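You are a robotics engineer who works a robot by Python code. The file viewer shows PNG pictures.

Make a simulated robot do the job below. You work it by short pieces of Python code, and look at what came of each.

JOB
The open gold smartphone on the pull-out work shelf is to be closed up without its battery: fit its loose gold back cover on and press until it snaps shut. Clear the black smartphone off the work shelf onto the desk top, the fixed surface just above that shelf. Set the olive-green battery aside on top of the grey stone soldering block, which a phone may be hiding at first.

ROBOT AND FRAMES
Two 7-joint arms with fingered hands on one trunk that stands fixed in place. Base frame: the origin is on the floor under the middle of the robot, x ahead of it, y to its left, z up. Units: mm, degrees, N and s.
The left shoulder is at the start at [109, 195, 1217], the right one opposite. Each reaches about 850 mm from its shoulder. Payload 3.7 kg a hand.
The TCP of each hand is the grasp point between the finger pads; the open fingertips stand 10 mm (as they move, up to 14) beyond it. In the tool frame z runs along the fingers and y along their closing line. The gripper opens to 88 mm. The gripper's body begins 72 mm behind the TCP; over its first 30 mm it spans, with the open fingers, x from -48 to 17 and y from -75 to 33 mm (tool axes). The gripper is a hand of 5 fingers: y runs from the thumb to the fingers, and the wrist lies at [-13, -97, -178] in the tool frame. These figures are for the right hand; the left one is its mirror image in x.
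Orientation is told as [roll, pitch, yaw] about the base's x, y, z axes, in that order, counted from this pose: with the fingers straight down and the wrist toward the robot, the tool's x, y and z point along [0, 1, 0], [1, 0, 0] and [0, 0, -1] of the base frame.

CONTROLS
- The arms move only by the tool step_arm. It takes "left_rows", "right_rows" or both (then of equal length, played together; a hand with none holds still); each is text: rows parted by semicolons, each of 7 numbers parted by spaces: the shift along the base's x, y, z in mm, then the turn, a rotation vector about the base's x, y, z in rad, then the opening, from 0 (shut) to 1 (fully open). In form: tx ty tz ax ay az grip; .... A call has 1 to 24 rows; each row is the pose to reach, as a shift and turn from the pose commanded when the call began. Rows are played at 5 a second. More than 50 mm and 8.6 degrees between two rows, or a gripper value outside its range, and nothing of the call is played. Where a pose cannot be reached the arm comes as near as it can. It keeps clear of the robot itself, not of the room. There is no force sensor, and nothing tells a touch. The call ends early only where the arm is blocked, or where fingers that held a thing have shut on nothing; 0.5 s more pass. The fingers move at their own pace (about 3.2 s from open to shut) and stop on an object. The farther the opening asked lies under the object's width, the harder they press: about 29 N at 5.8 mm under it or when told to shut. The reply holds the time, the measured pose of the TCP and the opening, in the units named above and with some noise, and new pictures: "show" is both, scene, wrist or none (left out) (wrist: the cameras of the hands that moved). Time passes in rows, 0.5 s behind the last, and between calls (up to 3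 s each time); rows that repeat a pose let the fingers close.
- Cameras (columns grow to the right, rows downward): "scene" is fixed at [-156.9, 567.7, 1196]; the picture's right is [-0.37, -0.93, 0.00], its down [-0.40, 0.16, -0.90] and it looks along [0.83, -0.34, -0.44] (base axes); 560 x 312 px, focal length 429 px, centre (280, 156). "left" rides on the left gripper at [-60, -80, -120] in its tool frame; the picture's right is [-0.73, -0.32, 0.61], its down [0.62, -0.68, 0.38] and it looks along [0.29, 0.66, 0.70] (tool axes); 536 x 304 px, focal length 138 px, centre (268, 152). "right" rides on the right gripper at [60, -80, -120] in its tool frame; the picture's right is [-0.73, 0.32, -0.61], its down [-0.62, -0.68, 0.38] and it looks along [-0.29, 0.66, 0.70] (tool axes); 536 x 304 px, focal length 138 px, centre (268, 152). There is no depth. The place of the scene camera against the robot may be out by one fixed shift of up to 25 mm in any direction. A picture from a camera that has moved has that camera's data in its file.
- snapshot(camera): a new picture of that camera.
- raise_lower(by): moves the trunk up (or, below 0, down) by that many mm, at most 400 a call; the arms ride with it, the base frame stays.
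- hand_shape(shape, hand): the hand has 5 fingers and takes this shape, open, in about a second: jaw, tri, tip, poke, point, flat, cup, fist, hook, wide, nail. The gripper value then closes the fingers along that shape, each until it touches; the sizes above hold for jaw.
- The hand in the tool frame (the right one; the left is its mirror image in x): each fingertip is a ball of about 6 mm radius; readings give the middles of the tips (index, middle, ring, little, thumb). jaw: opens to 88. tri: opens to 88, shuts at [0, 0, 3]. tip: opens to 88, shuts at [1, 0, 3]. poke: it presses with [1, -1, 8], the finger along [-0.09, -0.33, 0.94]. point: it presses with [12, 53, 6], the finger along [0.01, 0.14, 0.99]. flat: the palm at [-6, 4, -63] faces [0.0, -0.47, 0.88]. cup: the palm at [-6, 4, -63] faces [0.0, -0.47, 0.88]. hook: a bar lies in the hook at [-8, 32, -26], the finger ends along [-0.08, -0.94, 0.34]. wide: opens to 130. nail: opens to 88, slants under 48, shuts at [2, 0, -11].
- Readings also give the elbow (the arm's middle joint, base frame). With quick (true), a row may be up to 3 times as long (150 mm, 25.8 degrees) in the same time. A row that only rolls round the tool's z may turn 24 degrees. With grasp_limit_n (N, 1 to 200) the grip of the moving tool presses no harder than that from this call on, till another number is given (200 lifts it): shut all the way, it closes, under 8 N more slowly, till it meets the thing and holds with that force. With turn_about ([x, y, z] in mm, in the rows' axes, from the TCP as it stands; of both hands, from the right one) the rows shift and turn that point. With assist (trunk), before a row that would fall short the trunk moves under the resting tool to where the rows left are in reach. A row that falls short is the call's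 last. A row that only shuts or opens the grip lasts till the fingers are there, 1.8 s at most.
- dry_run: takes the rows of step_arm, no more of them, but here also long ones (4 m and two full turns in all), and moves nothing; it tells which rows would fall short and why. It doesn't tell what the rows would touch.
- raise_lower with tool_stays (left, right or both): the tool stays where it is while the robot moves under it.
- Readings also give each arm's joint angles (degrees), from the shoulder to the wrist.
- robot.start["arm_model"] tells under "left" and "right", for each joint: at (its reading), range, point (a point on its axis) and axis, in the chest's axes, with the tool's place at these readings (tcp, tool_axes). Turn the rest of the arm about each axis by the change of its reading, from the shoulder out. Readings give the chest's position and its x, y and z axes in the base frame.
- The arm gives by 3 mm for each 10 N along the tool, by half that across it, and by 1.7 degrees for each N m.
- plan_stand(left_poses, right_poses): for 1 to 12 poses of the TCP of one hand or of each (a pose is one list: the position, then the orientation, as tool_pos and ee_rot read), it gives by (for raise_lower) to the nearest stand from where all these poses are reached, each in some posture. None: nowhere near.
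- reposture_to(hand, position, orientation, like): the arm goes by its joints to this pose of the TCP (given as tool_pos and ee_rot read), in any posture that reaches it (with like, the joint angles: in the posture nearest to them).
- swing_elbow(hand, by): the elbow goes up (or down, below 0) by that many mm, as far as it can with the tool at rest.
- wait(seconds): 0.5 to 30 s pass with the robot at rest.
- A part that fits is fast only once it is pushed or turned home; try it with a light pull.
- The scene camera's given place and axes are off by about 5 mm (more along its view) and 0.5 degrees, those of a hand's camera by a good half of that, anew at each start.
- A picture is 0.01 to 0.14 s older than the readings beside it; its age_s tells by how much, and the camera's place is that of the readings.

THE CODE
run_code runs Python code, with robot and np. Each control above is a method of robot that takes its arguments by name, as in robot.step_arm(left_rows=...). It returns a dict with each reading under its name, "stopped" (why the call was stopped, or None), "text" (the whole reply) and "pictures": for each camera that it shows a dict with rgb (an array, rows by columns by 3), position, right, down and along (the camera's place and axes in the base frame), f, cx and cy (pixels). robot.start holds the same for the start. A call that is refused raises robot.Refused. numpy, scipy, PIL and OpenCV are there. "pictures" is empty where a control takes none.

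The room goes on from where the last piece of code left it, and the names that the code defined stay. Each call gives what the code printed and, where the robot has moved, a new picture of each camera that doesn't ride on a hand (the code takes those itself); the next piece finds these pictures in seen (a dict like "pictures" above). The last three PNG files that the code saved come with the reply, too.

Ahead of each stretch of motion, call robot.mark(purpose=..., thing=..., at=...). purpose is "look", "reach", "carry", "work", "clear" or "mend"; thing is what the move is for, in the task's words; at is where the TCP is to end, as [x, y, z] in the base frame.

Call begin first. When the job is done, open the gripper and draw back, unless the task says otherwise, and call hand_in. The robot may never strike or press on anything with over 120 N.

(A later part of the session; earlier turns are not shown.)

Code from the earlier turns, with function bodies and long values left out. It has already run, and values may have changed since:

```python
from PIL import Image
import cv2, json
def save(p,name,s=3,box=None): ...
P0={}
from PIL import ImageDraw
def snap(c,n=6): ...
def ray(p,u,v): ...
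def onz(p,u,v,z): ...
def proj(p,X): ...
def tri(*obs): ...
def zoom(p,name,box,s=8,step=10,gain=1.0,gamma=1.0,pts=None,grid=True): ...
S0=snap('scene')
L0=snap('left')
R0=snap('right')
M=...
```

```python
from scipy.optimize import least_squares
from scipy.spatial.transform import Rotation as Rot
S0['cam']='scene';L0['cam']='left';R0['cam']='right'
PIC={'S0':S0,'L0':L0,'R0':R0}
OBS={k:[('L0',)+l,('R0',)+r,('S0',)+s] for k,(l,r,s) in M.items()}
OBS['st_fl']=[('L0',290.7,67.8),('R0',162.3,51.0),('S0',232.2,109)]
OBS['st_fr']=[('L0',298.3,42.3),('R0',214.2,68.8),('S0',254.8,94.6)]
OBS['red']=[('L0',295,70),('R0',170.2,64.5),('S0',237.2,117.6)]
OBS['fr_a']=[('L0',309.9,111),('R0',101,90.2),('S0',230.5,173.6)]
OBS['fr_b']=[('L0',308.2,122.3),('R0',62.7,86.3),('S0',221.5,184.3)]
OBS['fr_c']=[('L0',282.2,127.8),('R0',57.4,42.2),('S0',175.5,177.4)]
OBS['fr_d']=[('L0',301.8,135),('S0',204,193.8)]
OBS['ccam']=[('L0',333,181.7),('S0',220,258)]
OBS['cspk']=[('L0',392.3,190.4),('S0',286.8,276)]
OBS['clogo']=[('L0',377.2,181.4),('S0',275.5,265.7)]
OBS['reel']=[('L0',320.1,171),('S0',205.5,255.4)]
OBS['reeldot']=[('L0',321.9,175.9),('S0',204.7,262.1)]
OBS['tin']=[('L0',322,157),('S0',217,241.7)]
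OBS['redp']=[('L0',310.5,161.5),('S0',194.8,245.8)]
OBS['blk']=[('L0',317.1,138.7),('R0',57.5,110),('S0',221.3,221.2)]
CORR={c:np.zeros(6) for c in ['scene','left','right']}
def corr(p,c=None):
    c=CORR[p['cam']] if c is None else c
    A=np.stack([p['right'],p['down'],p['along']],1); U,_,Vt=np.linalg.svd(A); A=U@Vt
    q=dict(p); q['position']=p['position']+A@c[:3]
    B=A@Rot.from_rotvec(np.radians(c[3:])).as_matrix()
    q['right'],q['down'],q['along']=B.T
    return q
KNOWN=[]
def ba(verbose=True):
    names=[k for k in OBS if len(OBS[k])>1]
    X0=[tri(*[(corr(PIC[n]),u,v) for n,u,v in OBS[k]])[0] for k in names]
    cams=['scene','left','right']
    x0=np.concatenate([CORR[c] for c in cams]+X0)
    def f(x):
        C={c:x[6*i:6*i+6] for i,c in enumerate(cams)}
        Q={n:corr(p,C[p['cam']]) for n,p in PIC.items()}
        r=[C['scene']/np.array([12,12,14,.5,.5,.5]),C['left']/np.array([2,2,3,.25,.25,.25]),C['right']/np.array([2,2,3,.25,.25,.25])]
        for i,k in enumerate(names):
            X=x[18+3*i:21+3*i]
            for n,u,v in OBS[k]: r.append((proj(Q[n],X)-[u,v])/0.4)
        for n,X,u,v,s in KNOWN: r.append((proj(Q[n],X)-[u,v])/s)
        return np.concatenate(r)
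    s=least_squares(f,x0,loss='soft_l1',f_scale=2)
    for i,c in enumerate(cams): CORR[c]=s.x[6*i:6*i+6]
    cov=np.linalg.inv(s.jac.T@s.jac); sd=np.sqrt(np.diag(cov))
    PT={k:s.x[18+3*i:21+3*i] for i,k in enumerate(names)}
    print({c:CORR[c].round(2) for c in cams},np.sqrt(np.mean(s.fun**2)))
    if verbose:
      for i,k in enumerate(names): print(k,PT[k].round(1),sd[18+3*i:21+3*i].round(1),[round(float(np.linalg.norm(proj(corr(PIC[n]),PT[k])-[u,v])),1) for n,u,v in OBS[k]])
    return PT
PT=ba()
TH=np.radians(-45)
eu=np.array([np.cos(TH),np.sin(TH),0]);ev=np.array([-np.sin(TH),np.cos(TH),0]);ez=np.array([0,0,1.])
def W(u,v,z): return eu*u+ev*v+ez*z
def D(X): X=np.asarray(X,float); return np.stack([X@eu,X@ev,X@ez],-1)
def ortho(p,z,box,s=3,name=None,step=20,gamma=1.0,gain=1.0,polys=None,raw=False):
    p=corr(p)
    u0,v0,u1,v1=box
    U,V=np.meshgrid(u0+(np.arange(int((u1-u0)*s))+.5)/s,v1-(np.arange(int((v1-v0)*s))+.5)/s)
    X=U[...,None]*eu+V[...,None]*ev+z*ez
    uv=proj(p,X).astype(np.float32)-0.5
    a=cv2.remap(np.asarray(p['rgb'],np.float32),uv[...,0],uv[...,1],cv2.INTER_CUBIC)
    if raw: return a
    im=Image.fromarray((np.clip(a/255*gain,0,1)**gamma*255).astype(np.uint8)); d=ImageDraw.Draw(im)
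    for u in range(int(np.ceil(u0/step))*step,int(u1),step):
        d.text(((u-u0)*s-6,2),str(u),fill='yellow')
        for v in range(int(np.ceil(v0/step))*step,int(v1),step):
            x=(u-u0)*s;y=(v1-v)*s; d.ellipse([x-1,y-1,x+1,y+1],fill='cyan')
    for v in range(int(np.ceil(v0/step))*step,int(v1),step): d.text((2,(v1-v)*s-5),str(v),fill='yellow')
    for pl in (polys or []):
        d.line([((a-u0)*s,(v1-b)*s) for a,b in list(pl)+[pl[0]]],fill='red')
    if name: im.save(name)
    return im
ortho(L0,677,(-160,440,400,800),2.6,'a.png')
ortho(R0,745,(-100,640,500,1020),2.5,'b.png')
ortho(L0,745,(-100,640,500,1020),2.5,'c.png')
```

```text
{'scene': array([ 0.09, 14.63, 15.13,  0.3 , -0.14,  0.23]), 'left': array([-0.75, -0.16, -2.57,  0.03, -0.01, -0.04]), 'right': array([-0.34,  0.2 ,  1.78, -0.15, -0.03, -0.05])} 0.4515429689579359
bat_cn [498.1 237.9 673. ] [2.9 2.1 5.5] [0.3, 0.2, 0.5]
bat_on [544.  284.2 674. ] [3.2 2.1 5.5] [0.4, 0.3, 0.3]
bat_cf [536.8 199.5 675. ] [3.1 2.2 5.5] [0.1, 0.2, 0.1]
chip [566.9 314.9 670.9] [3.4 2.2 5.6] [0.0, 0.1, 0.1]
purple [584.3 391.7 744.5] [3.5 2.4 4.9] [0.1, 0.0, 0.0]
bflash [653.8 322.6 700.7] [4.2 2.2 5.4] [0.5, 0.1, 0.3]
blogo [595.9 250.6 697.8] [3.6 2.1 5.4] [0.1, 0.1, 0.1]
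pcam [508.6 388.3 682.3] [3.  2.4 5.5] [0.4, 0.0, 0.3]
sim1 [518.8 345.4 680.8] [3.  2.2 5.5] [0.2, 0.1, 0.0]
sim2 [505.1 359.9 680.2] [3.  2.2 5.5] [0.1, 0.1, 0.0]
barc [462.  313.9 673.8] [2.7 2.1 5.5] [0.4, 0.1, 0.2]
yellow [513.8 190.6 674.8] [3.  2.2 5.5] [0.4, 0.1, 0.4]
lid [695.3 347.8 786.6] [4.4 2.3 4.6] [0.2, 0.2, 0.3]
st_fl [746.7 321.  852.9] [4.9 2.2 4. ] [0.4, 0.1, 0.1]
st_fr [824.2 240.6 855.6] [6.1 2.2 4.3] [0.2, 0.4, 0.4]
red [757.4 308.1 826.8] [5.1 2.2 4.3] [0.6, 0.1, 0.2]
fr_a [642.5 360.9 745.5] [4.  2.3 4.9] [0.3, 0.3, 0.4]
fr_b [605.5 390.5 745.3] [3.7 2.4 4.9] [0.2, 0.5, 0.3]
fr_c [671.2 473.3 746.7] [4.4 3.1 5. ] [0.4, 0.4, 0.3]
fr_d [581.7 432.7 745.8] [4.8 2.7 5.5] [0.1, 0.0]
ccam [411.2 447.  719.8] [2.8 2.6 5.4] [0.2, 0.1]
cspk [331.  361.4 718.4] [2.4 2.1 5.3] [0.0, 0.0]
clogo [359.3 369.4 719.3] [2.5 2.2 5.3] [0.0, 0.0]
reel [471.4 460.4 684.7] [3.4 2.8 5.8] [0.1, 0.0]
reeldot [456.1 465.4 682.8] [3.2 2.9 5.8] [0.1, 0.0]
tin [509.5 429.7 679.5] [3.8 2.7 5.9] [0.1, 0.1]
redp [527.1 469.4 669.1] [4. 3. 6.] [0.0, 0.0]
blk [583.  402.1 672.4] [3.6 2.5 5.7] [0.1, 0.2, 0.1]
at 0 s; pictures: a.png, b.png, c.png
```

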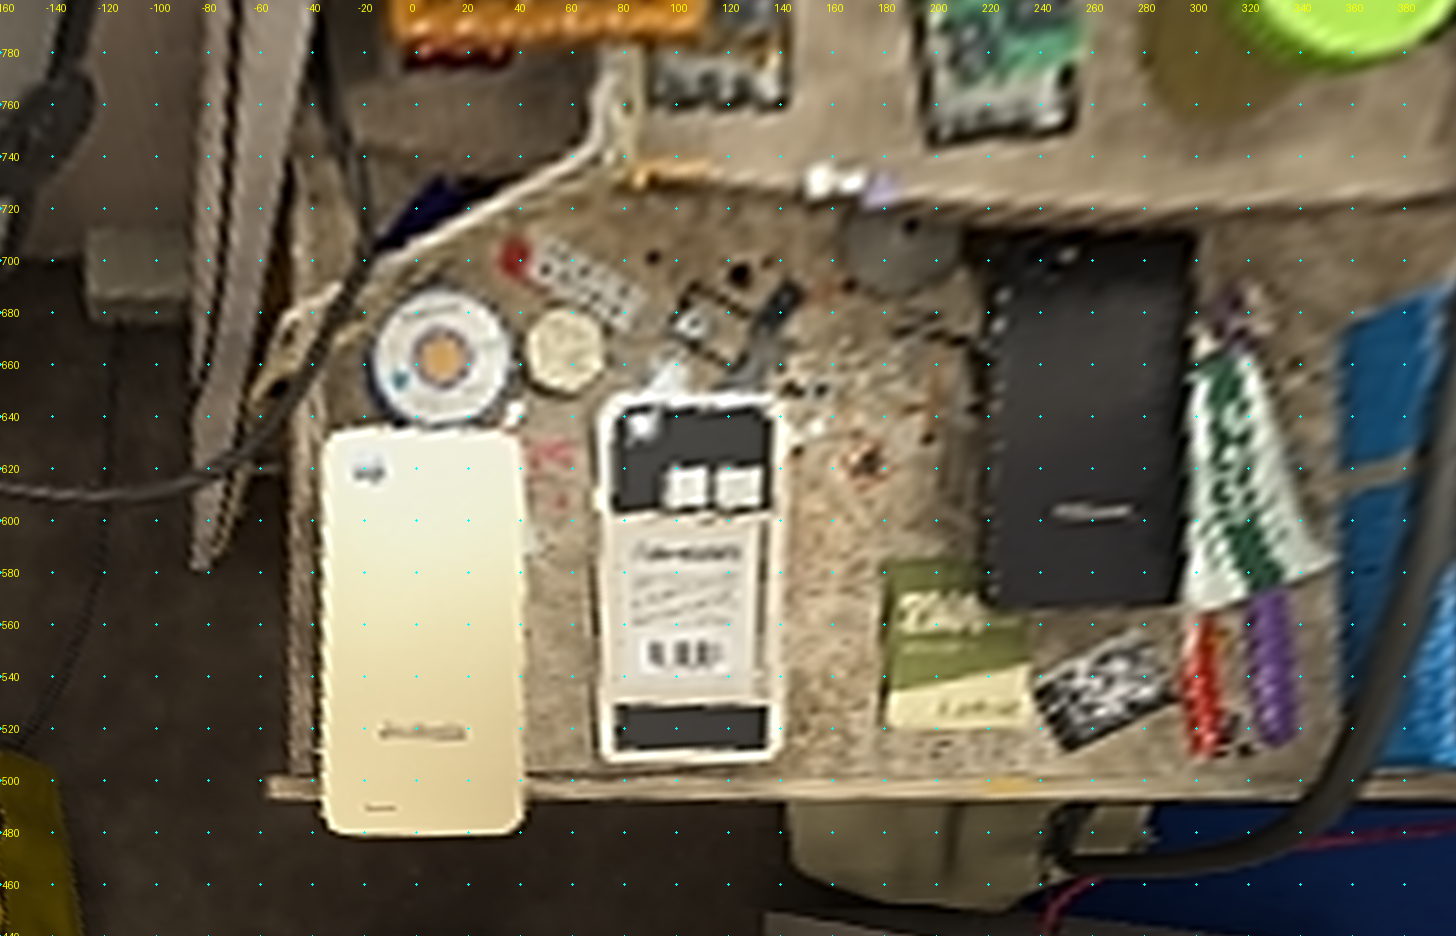

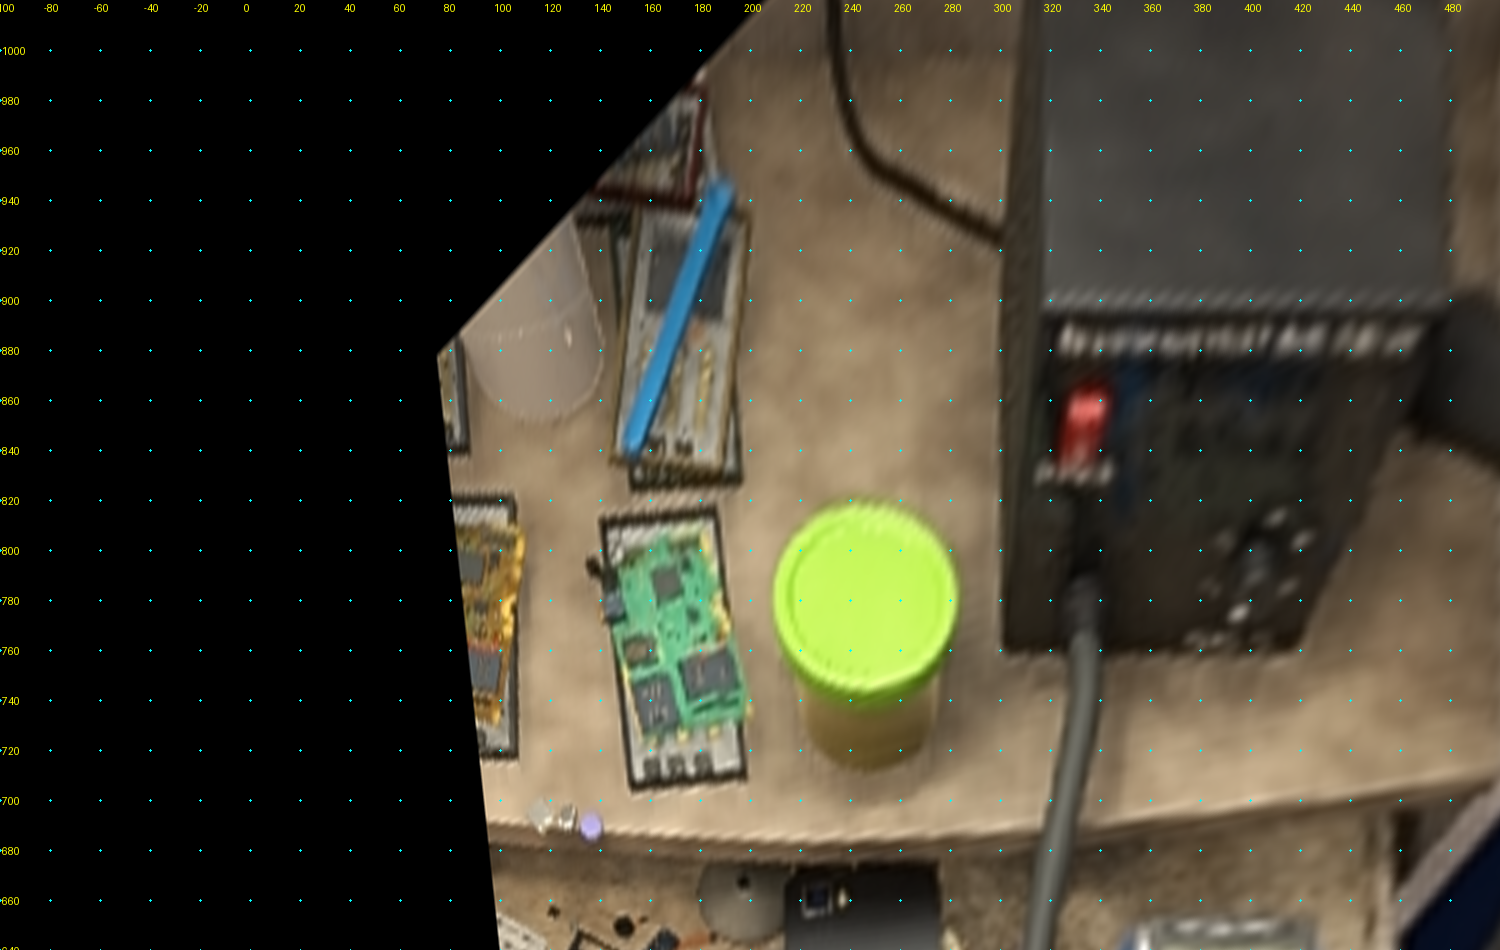

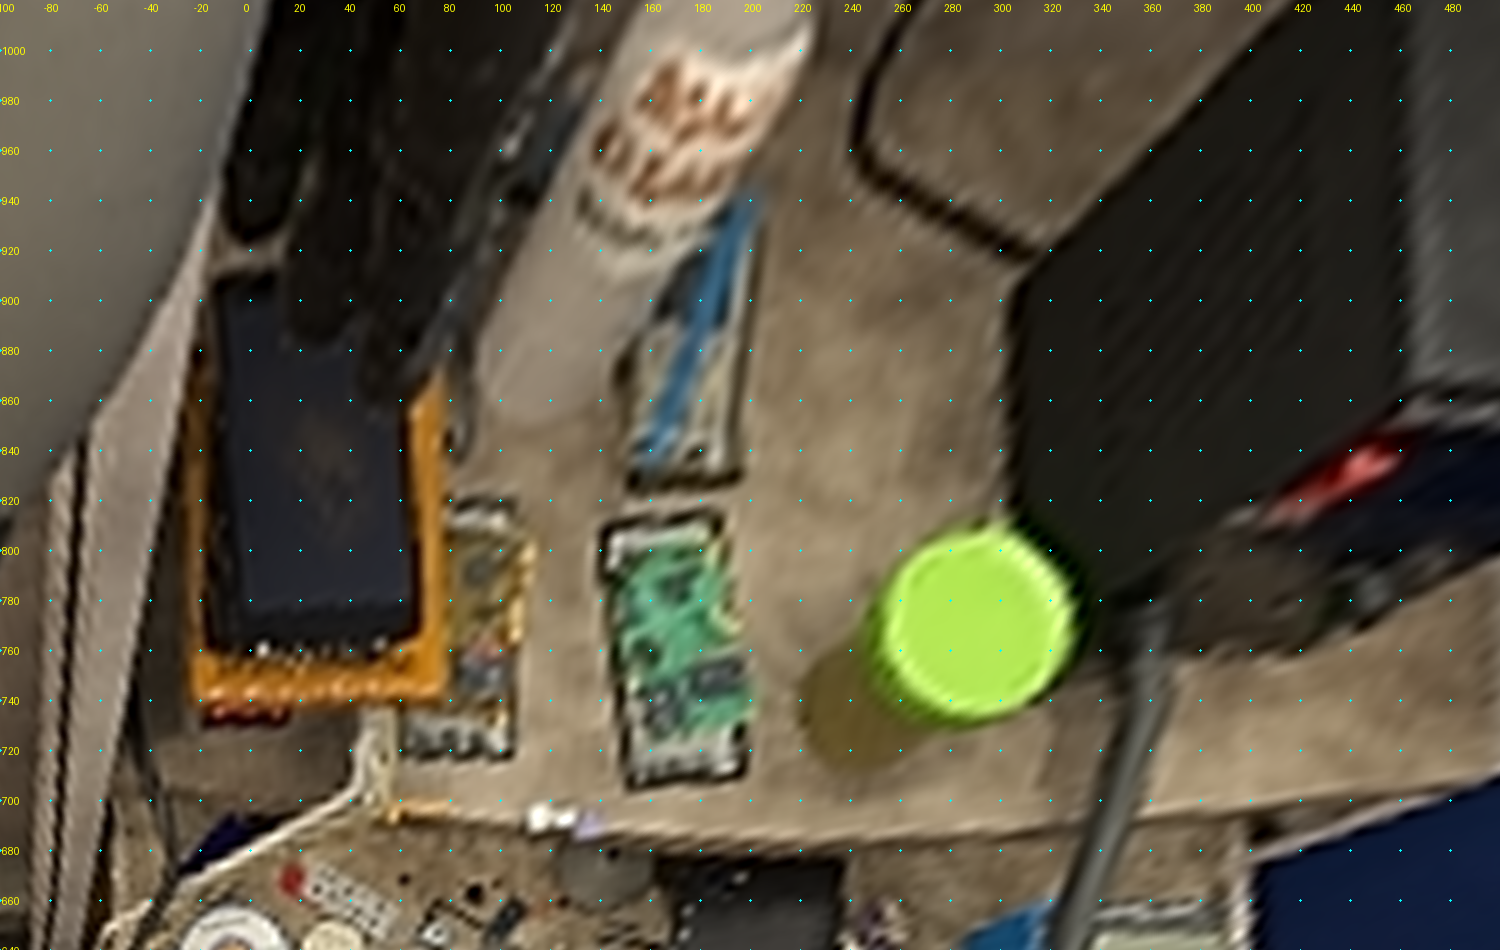

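```python
def side(ims,name):
    w=sum(i.width for i in ims);h=max(i.height for i in ims);o=Image.new('RGB',(w,h));x=0
    for i in ims:o.paste(i,(x,0));x+=i.width
    o.save(name)
side([ortho(p,719,(-80,460,60,680),5) for p in (L0,S0)],'a.png')
side([ortho(p,699,(170,520,320,740),3.5,gamma=0.6) for p in (L0,S0,R0)],'b.png')
zoom(S0,'c.png',(215,165,335,235),12,gamma=0.5,grid=False)
poses=[list(W(*q))+[0,0,-45] for q in [(-5,562,720),(106,578,682),(245,630,696),(238,845,750),(238,845,820),(207,552,680)]]
print(np.round(poses))
for sel in ([0,1],[2],[3,4],[5],[0,1,2,5],[0,1,2,3,4,5]):
    print(sel,robot.plan_stand(left_poses=[[float(x) for x in poses[i]] for i in sel])['text'])
```

```text
[[394. 401. 720.   0.   0. -45.]
 [484. 334. 682.   0.   0. -45.]
 [619. 272. 696.   0.   0. -45.]
 [766. 429. 750.   0.   0. -45.]
 [766. 429. 820.   0.   0. -45.]
 [537. 244. 680.   0.   0. -45.]]
[0, 1] by: -100.0
[2] by: -100.0
[3, 4] by: None
[5] by: -100.0
[0, 1, 2, 5] by: -100.0
[0, 1, 2, 3, 4, 5] by: None
at 0 s; pictures: scene, a.png, b.png, c.png
```

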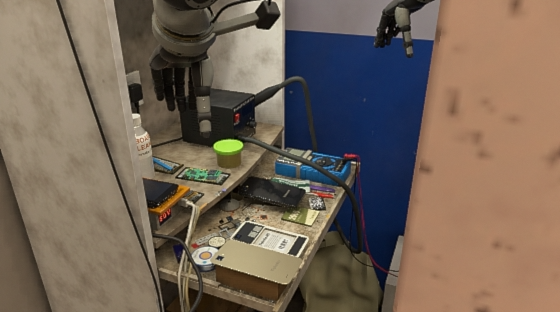

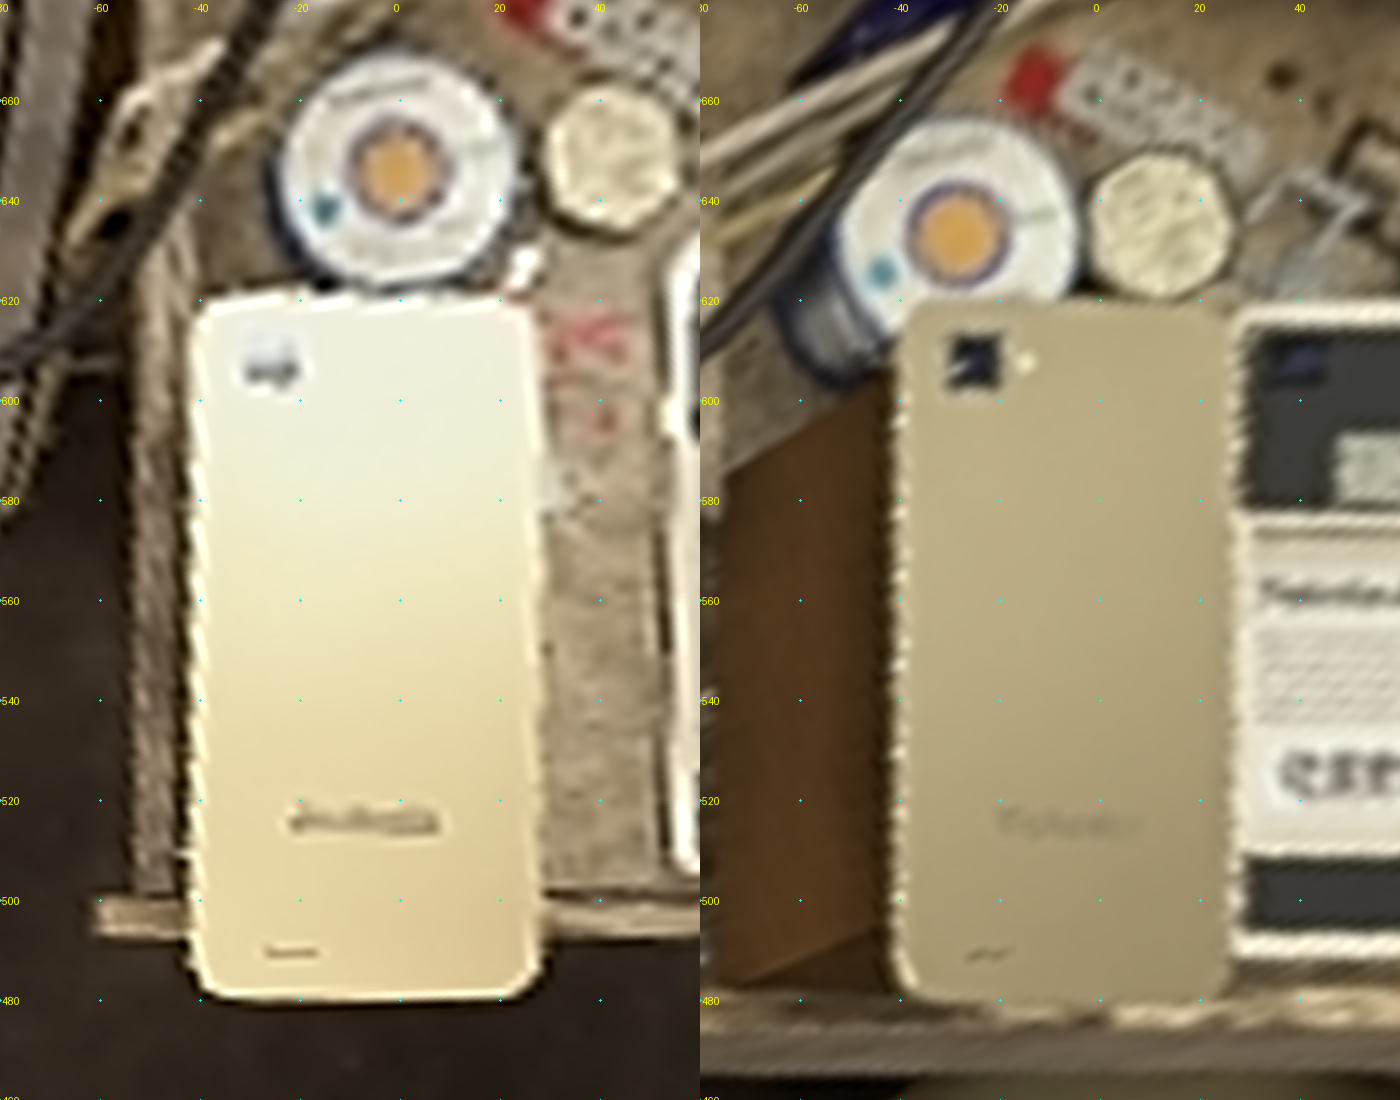

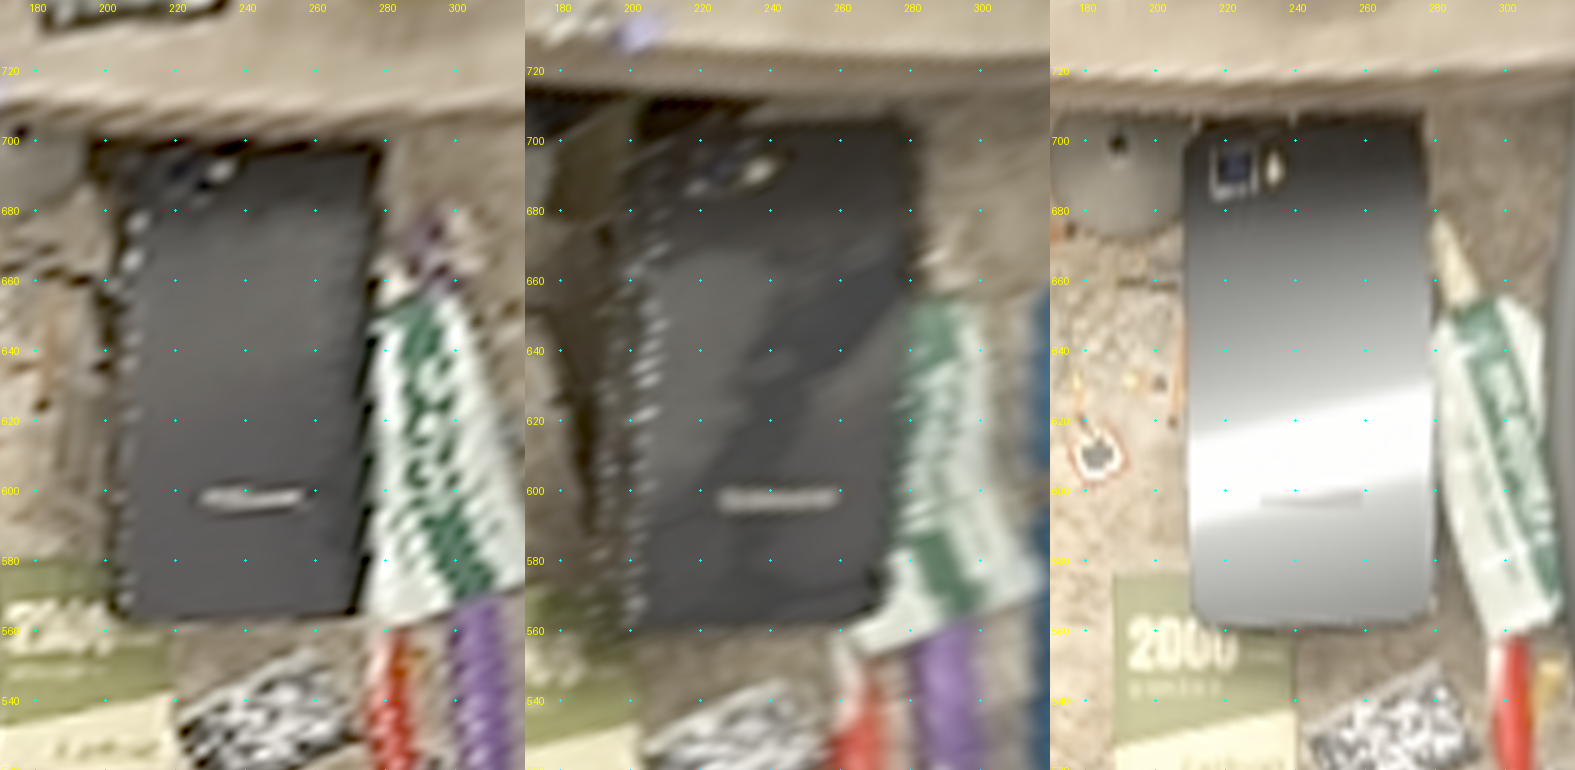

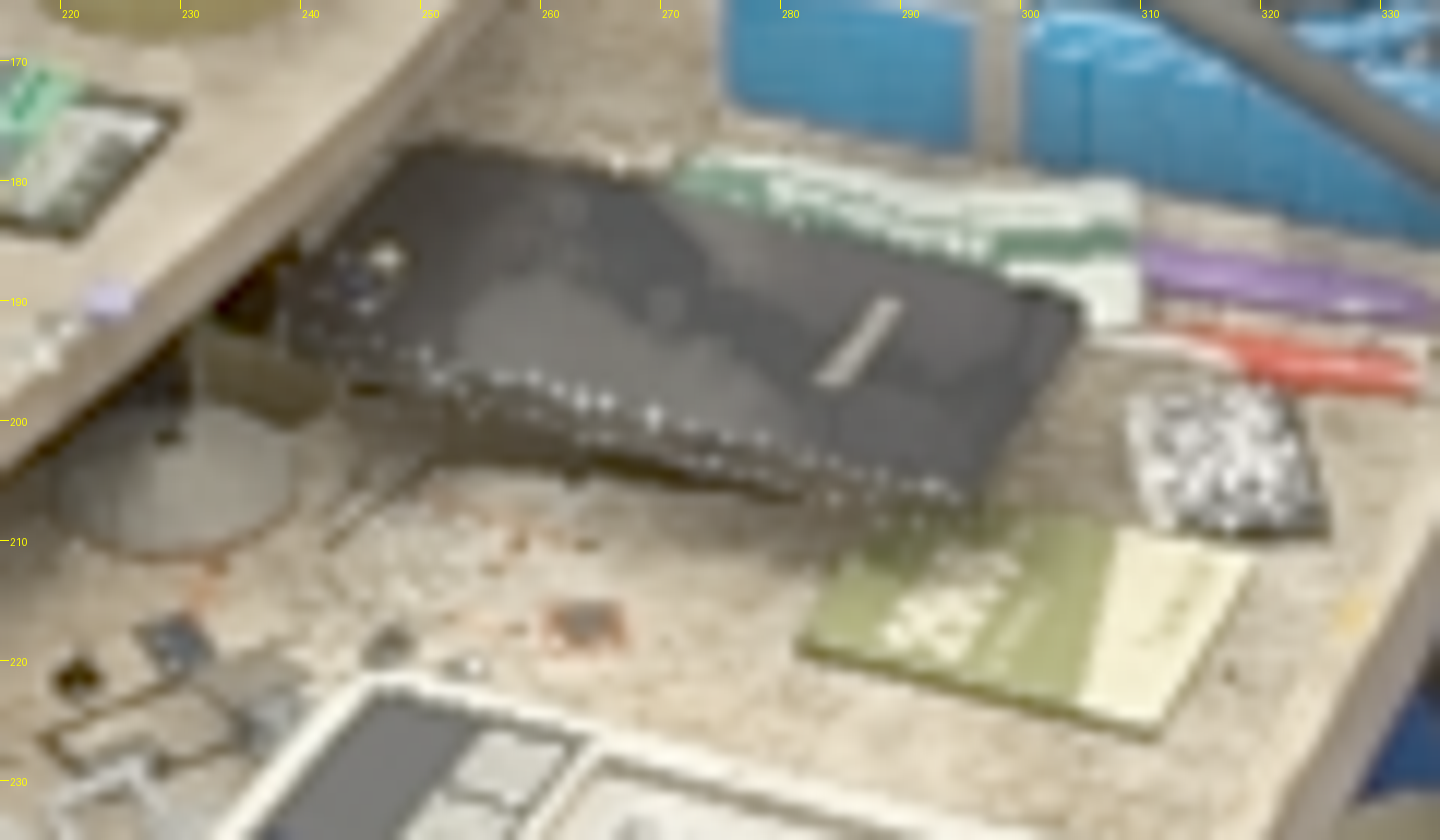

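```python
R_0=np.array([[0,1,0],[1,0,0],[0,0,-1.]]).T
def Rtool(rpy): return Rot.from_euler('xyz',rpy,degrees=True).as_matrix()@R_0
def rpy(R): return Rot.from_matrix(R@R_0.T).as_euler('xyz',degrees=True)
def Rax(a,deg): return Rot.from_rotvec(np.asarray(a,float)*np.radians(deg)).as_matrix()
def pose(X,R): return [float(x) for x in list(X)+list(rpy(R))]
Rb=Rtool([0,0,-45])
for hand in ['left','right']:
  for v in [810,830,850]:
    out=[]
    for t in [0,10,20,30,40]:
        R=Rax(eu,t)@Rb
        out.append((t,robot.plan_stand(**{hand+'_poses':[pose(W(240,v,751),R),pose(W(240,v,810),R)]}).get('by')))
    print(hand,v,out)
# grip with thumb toward the robot
for hand in ['left','right']:
    for yaw in [-30,-15,0,45,135]:
        R=Rtool([0,0,yaw])
        print(hand,yaw,robot.plan_stand(**{hand+'_poses':[pose(W(240,835,751),R),pose(W(240,835,810),R)]}).get('by'))
```

```text
left 810 [(0, -100.0), (10, -100.0), (20, -100.0), (30, -100.0), (40, -100.0)]
left 830 [(0, None), (10, -100.0), (20, -100.0), (30, -100.0), (40, -100.0)]
left 850 [(0, None), (10, -100.0), (20, -100.0), (30, -100.0), (40, -100.0)]
right 810 [(0, None), (10, None), (20, None), (30, None), (40, None)]
right 830 [(0, None), (10, None), (20, None), (30, None), (40, None)]
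right 850 [(0, None), (10, None), (20, None), (30, None), (40, None)]
left -30 -100.0
left -15 -100.0
left 0 -100.0
left 45 -100.0
left 135 None
right -30 None
right -15 None
right 0 None
right 45 None
right 135 None
at 0 s; pictures: scene
```

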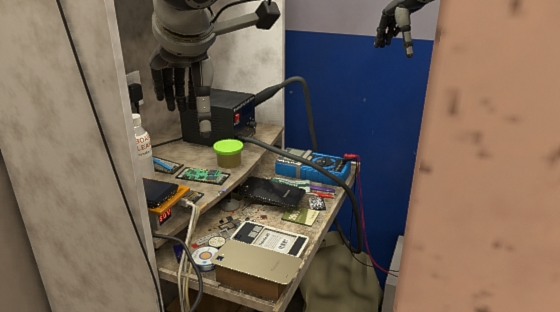

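```python
zoom(L0,'l.png',(0,0,400,304),4,step=20)
zoom(S0,'s.png',(0,0,400,312),4,step=20)
Lc,Sc,Rc=corr(L0),corr(S0),corr(R0)
print('cams',D(Lc['position']),D(Sc['position']),D(Rc['position']))
print('bottle cap',D(tri((Lc,243,115.5),(Sc,134,116))[0]),tri((Lc,243,115.5),(Sc,134,116))[1])
for uv in [(0,50),(185,134),(300,187),(343,207)]:
    o,d=ray(Lc,*uv); o=D(o);d=D(d); print('L',uv,[(o+d*(v-o[1])/d[1]).round() for v in (700,720)])
for uv in [(119,0),(140,170),(160,300)]:
    o,d=ray(Sc,*uv); o=D(o);d=D(d); print('S',uv,[(o+d*(v-o[1])/d[1]).round() for v in (700,720)])
for uv in [(0,48),(20,57),(62,28),(83,53),(100,0)]:
    o,d=ray(Lc,*uv); o=D(o);d=D(d); print('top',uv,[(o+d*(v-o[1])/d[1]).round() for v in (720,760,800)])
AM=robot.start['arm_model']
def fk(hand,q):
    m=AM[hand]; R=np.eye(3);t=np.zeros(3);pts=[]
    for i in range(7):
        p=np.array(m['point'][i]);a=np.array(m['axis'][i]);a=a/np.linalg.norm(a)
        pts.append(R@p+t)
        Ri=Rax(a,q[i]-m['at'][i]); t=t+R@(p-Ri@p); R=R@Ri
    return R@np.array(m['tcp'])+t,R@np.array(m['tool_axes']).T,np.array(pts)
C=np.array(robot.start['chest axes']).T;cp=np.array(robot.start['chest position'])
p,R,pts=fk('left',AM['left']['at']);print(C@p+cp,(C@R).round(2),(pts@C.T+cp).round())
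```

```text
cams [ -96.40232403  492.33627971 1109.50475236] [-505.68531079  293.21933431 1176.22661647] [ 261.56969021  407.81420431 1119.57966084]
bottle cap [113.34921702 870.09489425 884.2       ] [0.2, 0.2]
L (0, 50) [array([ -59.,  700., 1184.]), array([ -55.,  720., 1191.])]
L (185, 134) [array([ -58.,  700., 1057.]), array([ -54.,  720., 1052.])]
L (300, 187) [array([-57., 700., 711.]), array([-54., 720., 673.])]
L (343, 207) [array([-58., 700., 132.]), array([-54., 720.,  38.])]
S (119, 0) [array([ -63.,  700., 1122.]), array([ -41.,  720., 1119.])]
S (140, 170) [array([-75., 700., 888.]), array([-53., 720., 874.])]
S (160, 300) [array([-78., 700., 640.]), array([-57., 720., 614.])]
top (0, 48) [array([ -54.,  720., 1191.]), array([ -46.,  760., 1206.]), array([ -38.,  800., 1220.])]
top (20, 57) [array([ -53.,  720., 1183.]), array([ -46.,  760., 1196.]), array([ -38.,  800., 1209.])]
top (62, 28) [array([ -13.,  720., 1179.]), array([   2.,  760., 1191.]), array([  16.,  800., 1203.])]
top (83, 53) [array([ -24.,  720., 1162.]), array([ -11.,  760., 1171.]), array([   2.,  800., 1181.])]
top (100, 0) [array([  35.,  720., 1175.]), array([  58.,  760., 1186.]), array([  81.,  800., 1198.])]
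[361.43733 476.40773 986.70679] [[-0.  1. -0.]
 [ 1.  0. -0.]
 [-0. -0. -1.]] [[ 109.  126. 1217.]
 [ 109.  196. 1217.]
 [  92.  273. 1278.]
 [  72.  470. 1405.]
 [ 138.  495. 1331.]
 [ 265.  489. 1165.]
 [ 298.  489. 1121.]]
at 0 s; pictures: l.png, s.png
```

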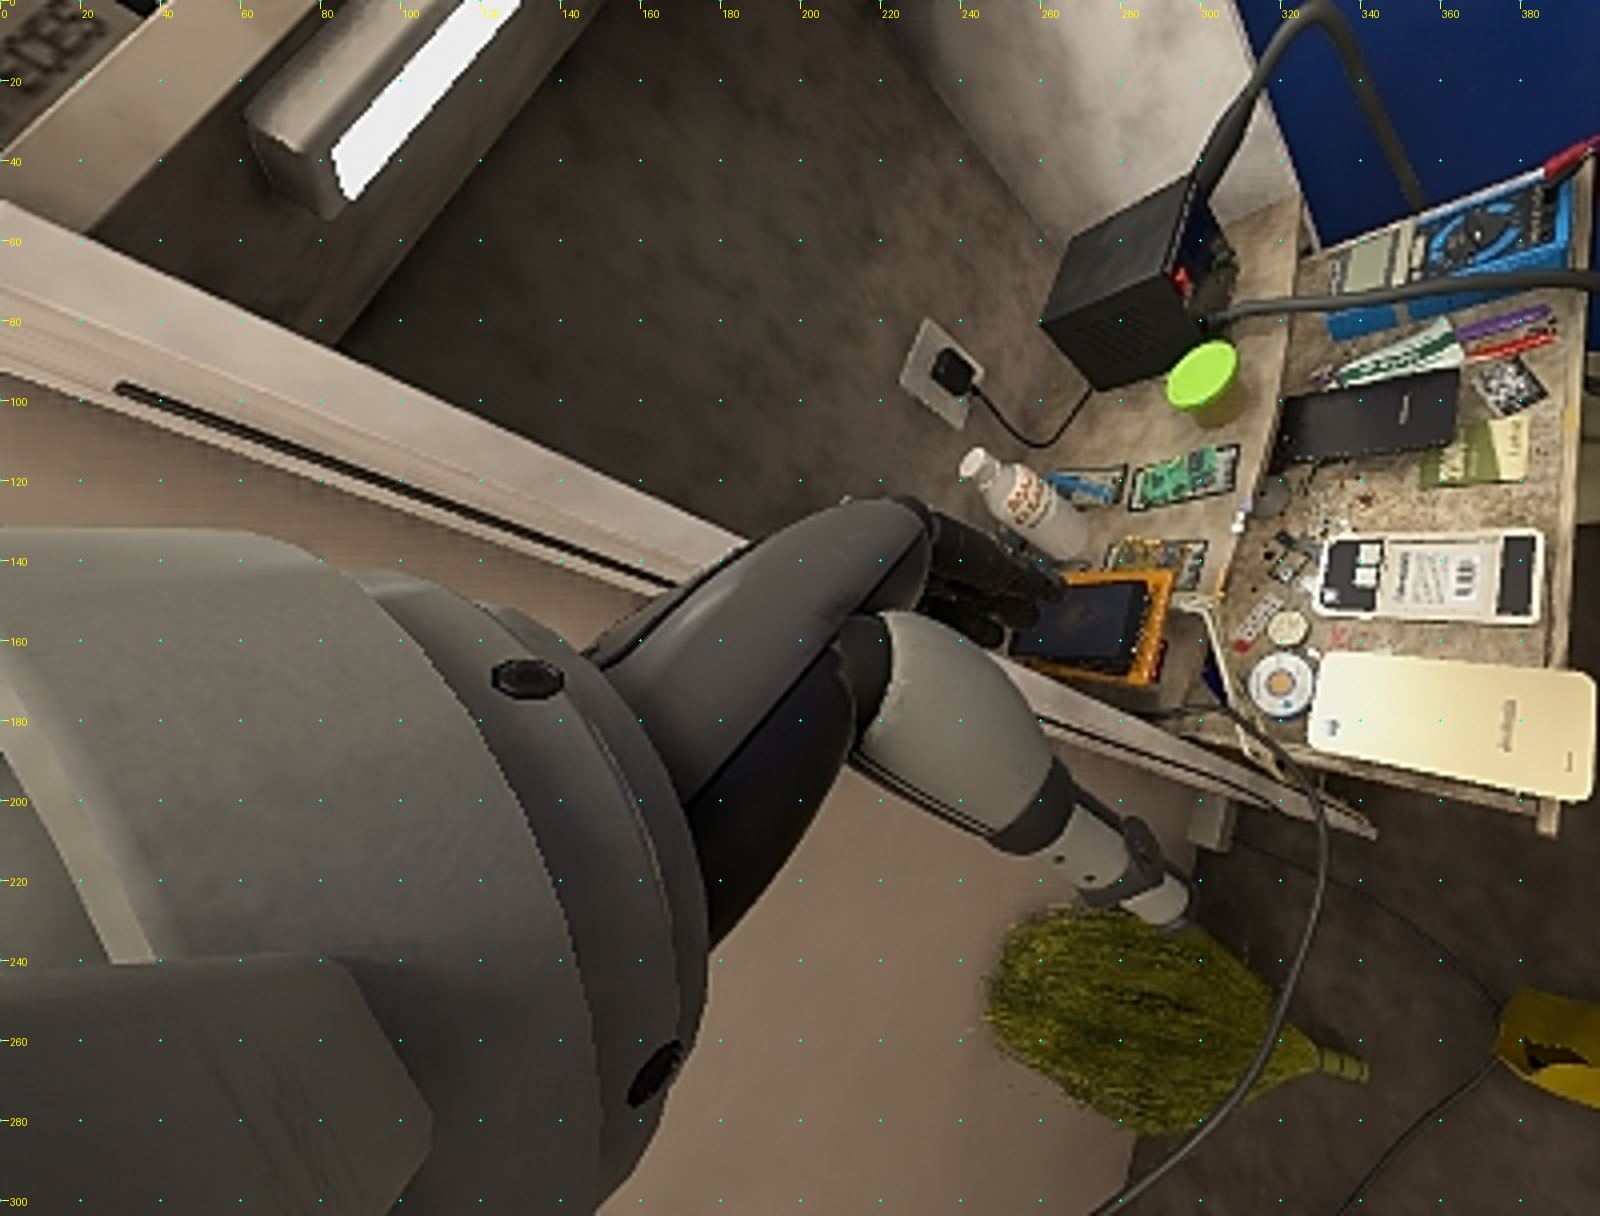

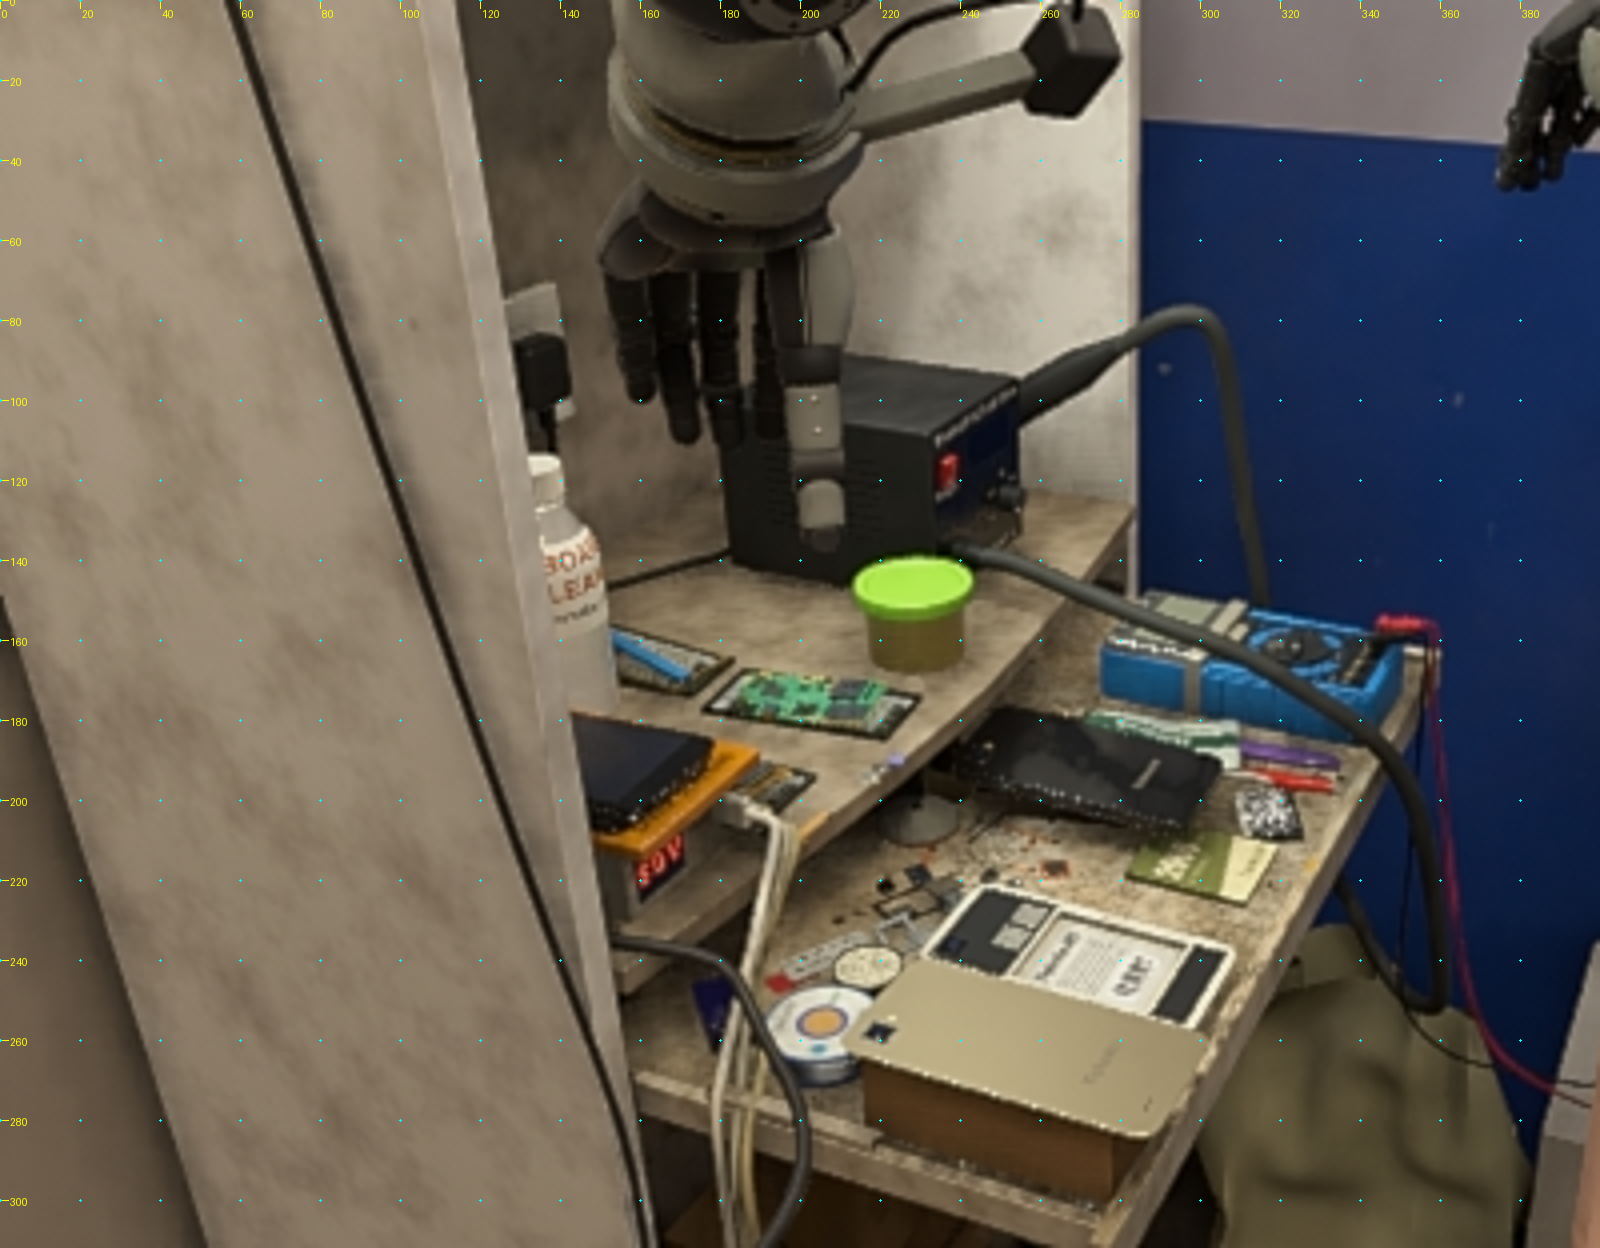

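```python
robot.mark(purpose='reach',thing='gold back cover',at=[float(x) for x in W(-7,545,720).round()])
r=robot.raise_lower(by=-100)
print(r['text'])
LAST=r
L1=snap('left');L1['cam']='left';R1=snap('right');R1['cam']='right'
save(L1,'l.png',3);save(R1,'r.png',3)
```

```text
time_s: 1.8
left_tool_pos: [360.8, 475.3, 888.6]
left_ee_rot: [-0.2, -0.2, -0.1]
left_width: 87.6
left_shape: jaw
left_fingertips: [[-5.3, 48.9, 1.6], [8.4, 50.2, 2.4], [23.7, 50.1, -0.1], [36.0, 48.3, -16.3], [0.4, -49.5, 1.4]]
left_joint angles: [58.4, 138.1, -81.9, 134.2, 36.5, 4.2, 59.7]
left_elbow: [84.0, 438.2, 1315.9]
right_tool_pos: [550.3, 44.0, 904.3]
right_ee_rot: [0.0, -0.2, 0.0]
right_width: 87.8
right_shape: jaw
right_fingertips: [[5.1, 48.5, 1.2], [-8.7, 49.6, 3.3], [-23.4, 50.3, 0.3], [-35.8, 47.6, -17.0], [0.5, -49.7, 0.6]]
right_joint angles: [109.0, 18.3, -87.0, 125.8, -134.6, 104.5, -79.6]
right_elbow: [514.6, -271.2, 1055.9]
trunk travel left (down, up): [-137.0, 279.0]
chest position: [175.2, 0.1, 1122.0]
chest axes: [[0.8735, 0.0, -0.4868], [-0.0001, 1.0, -0.0002], [0.4868, 0.0002, 0.8735]]
at 2 s; pictures: scene, l.png, r.png
```

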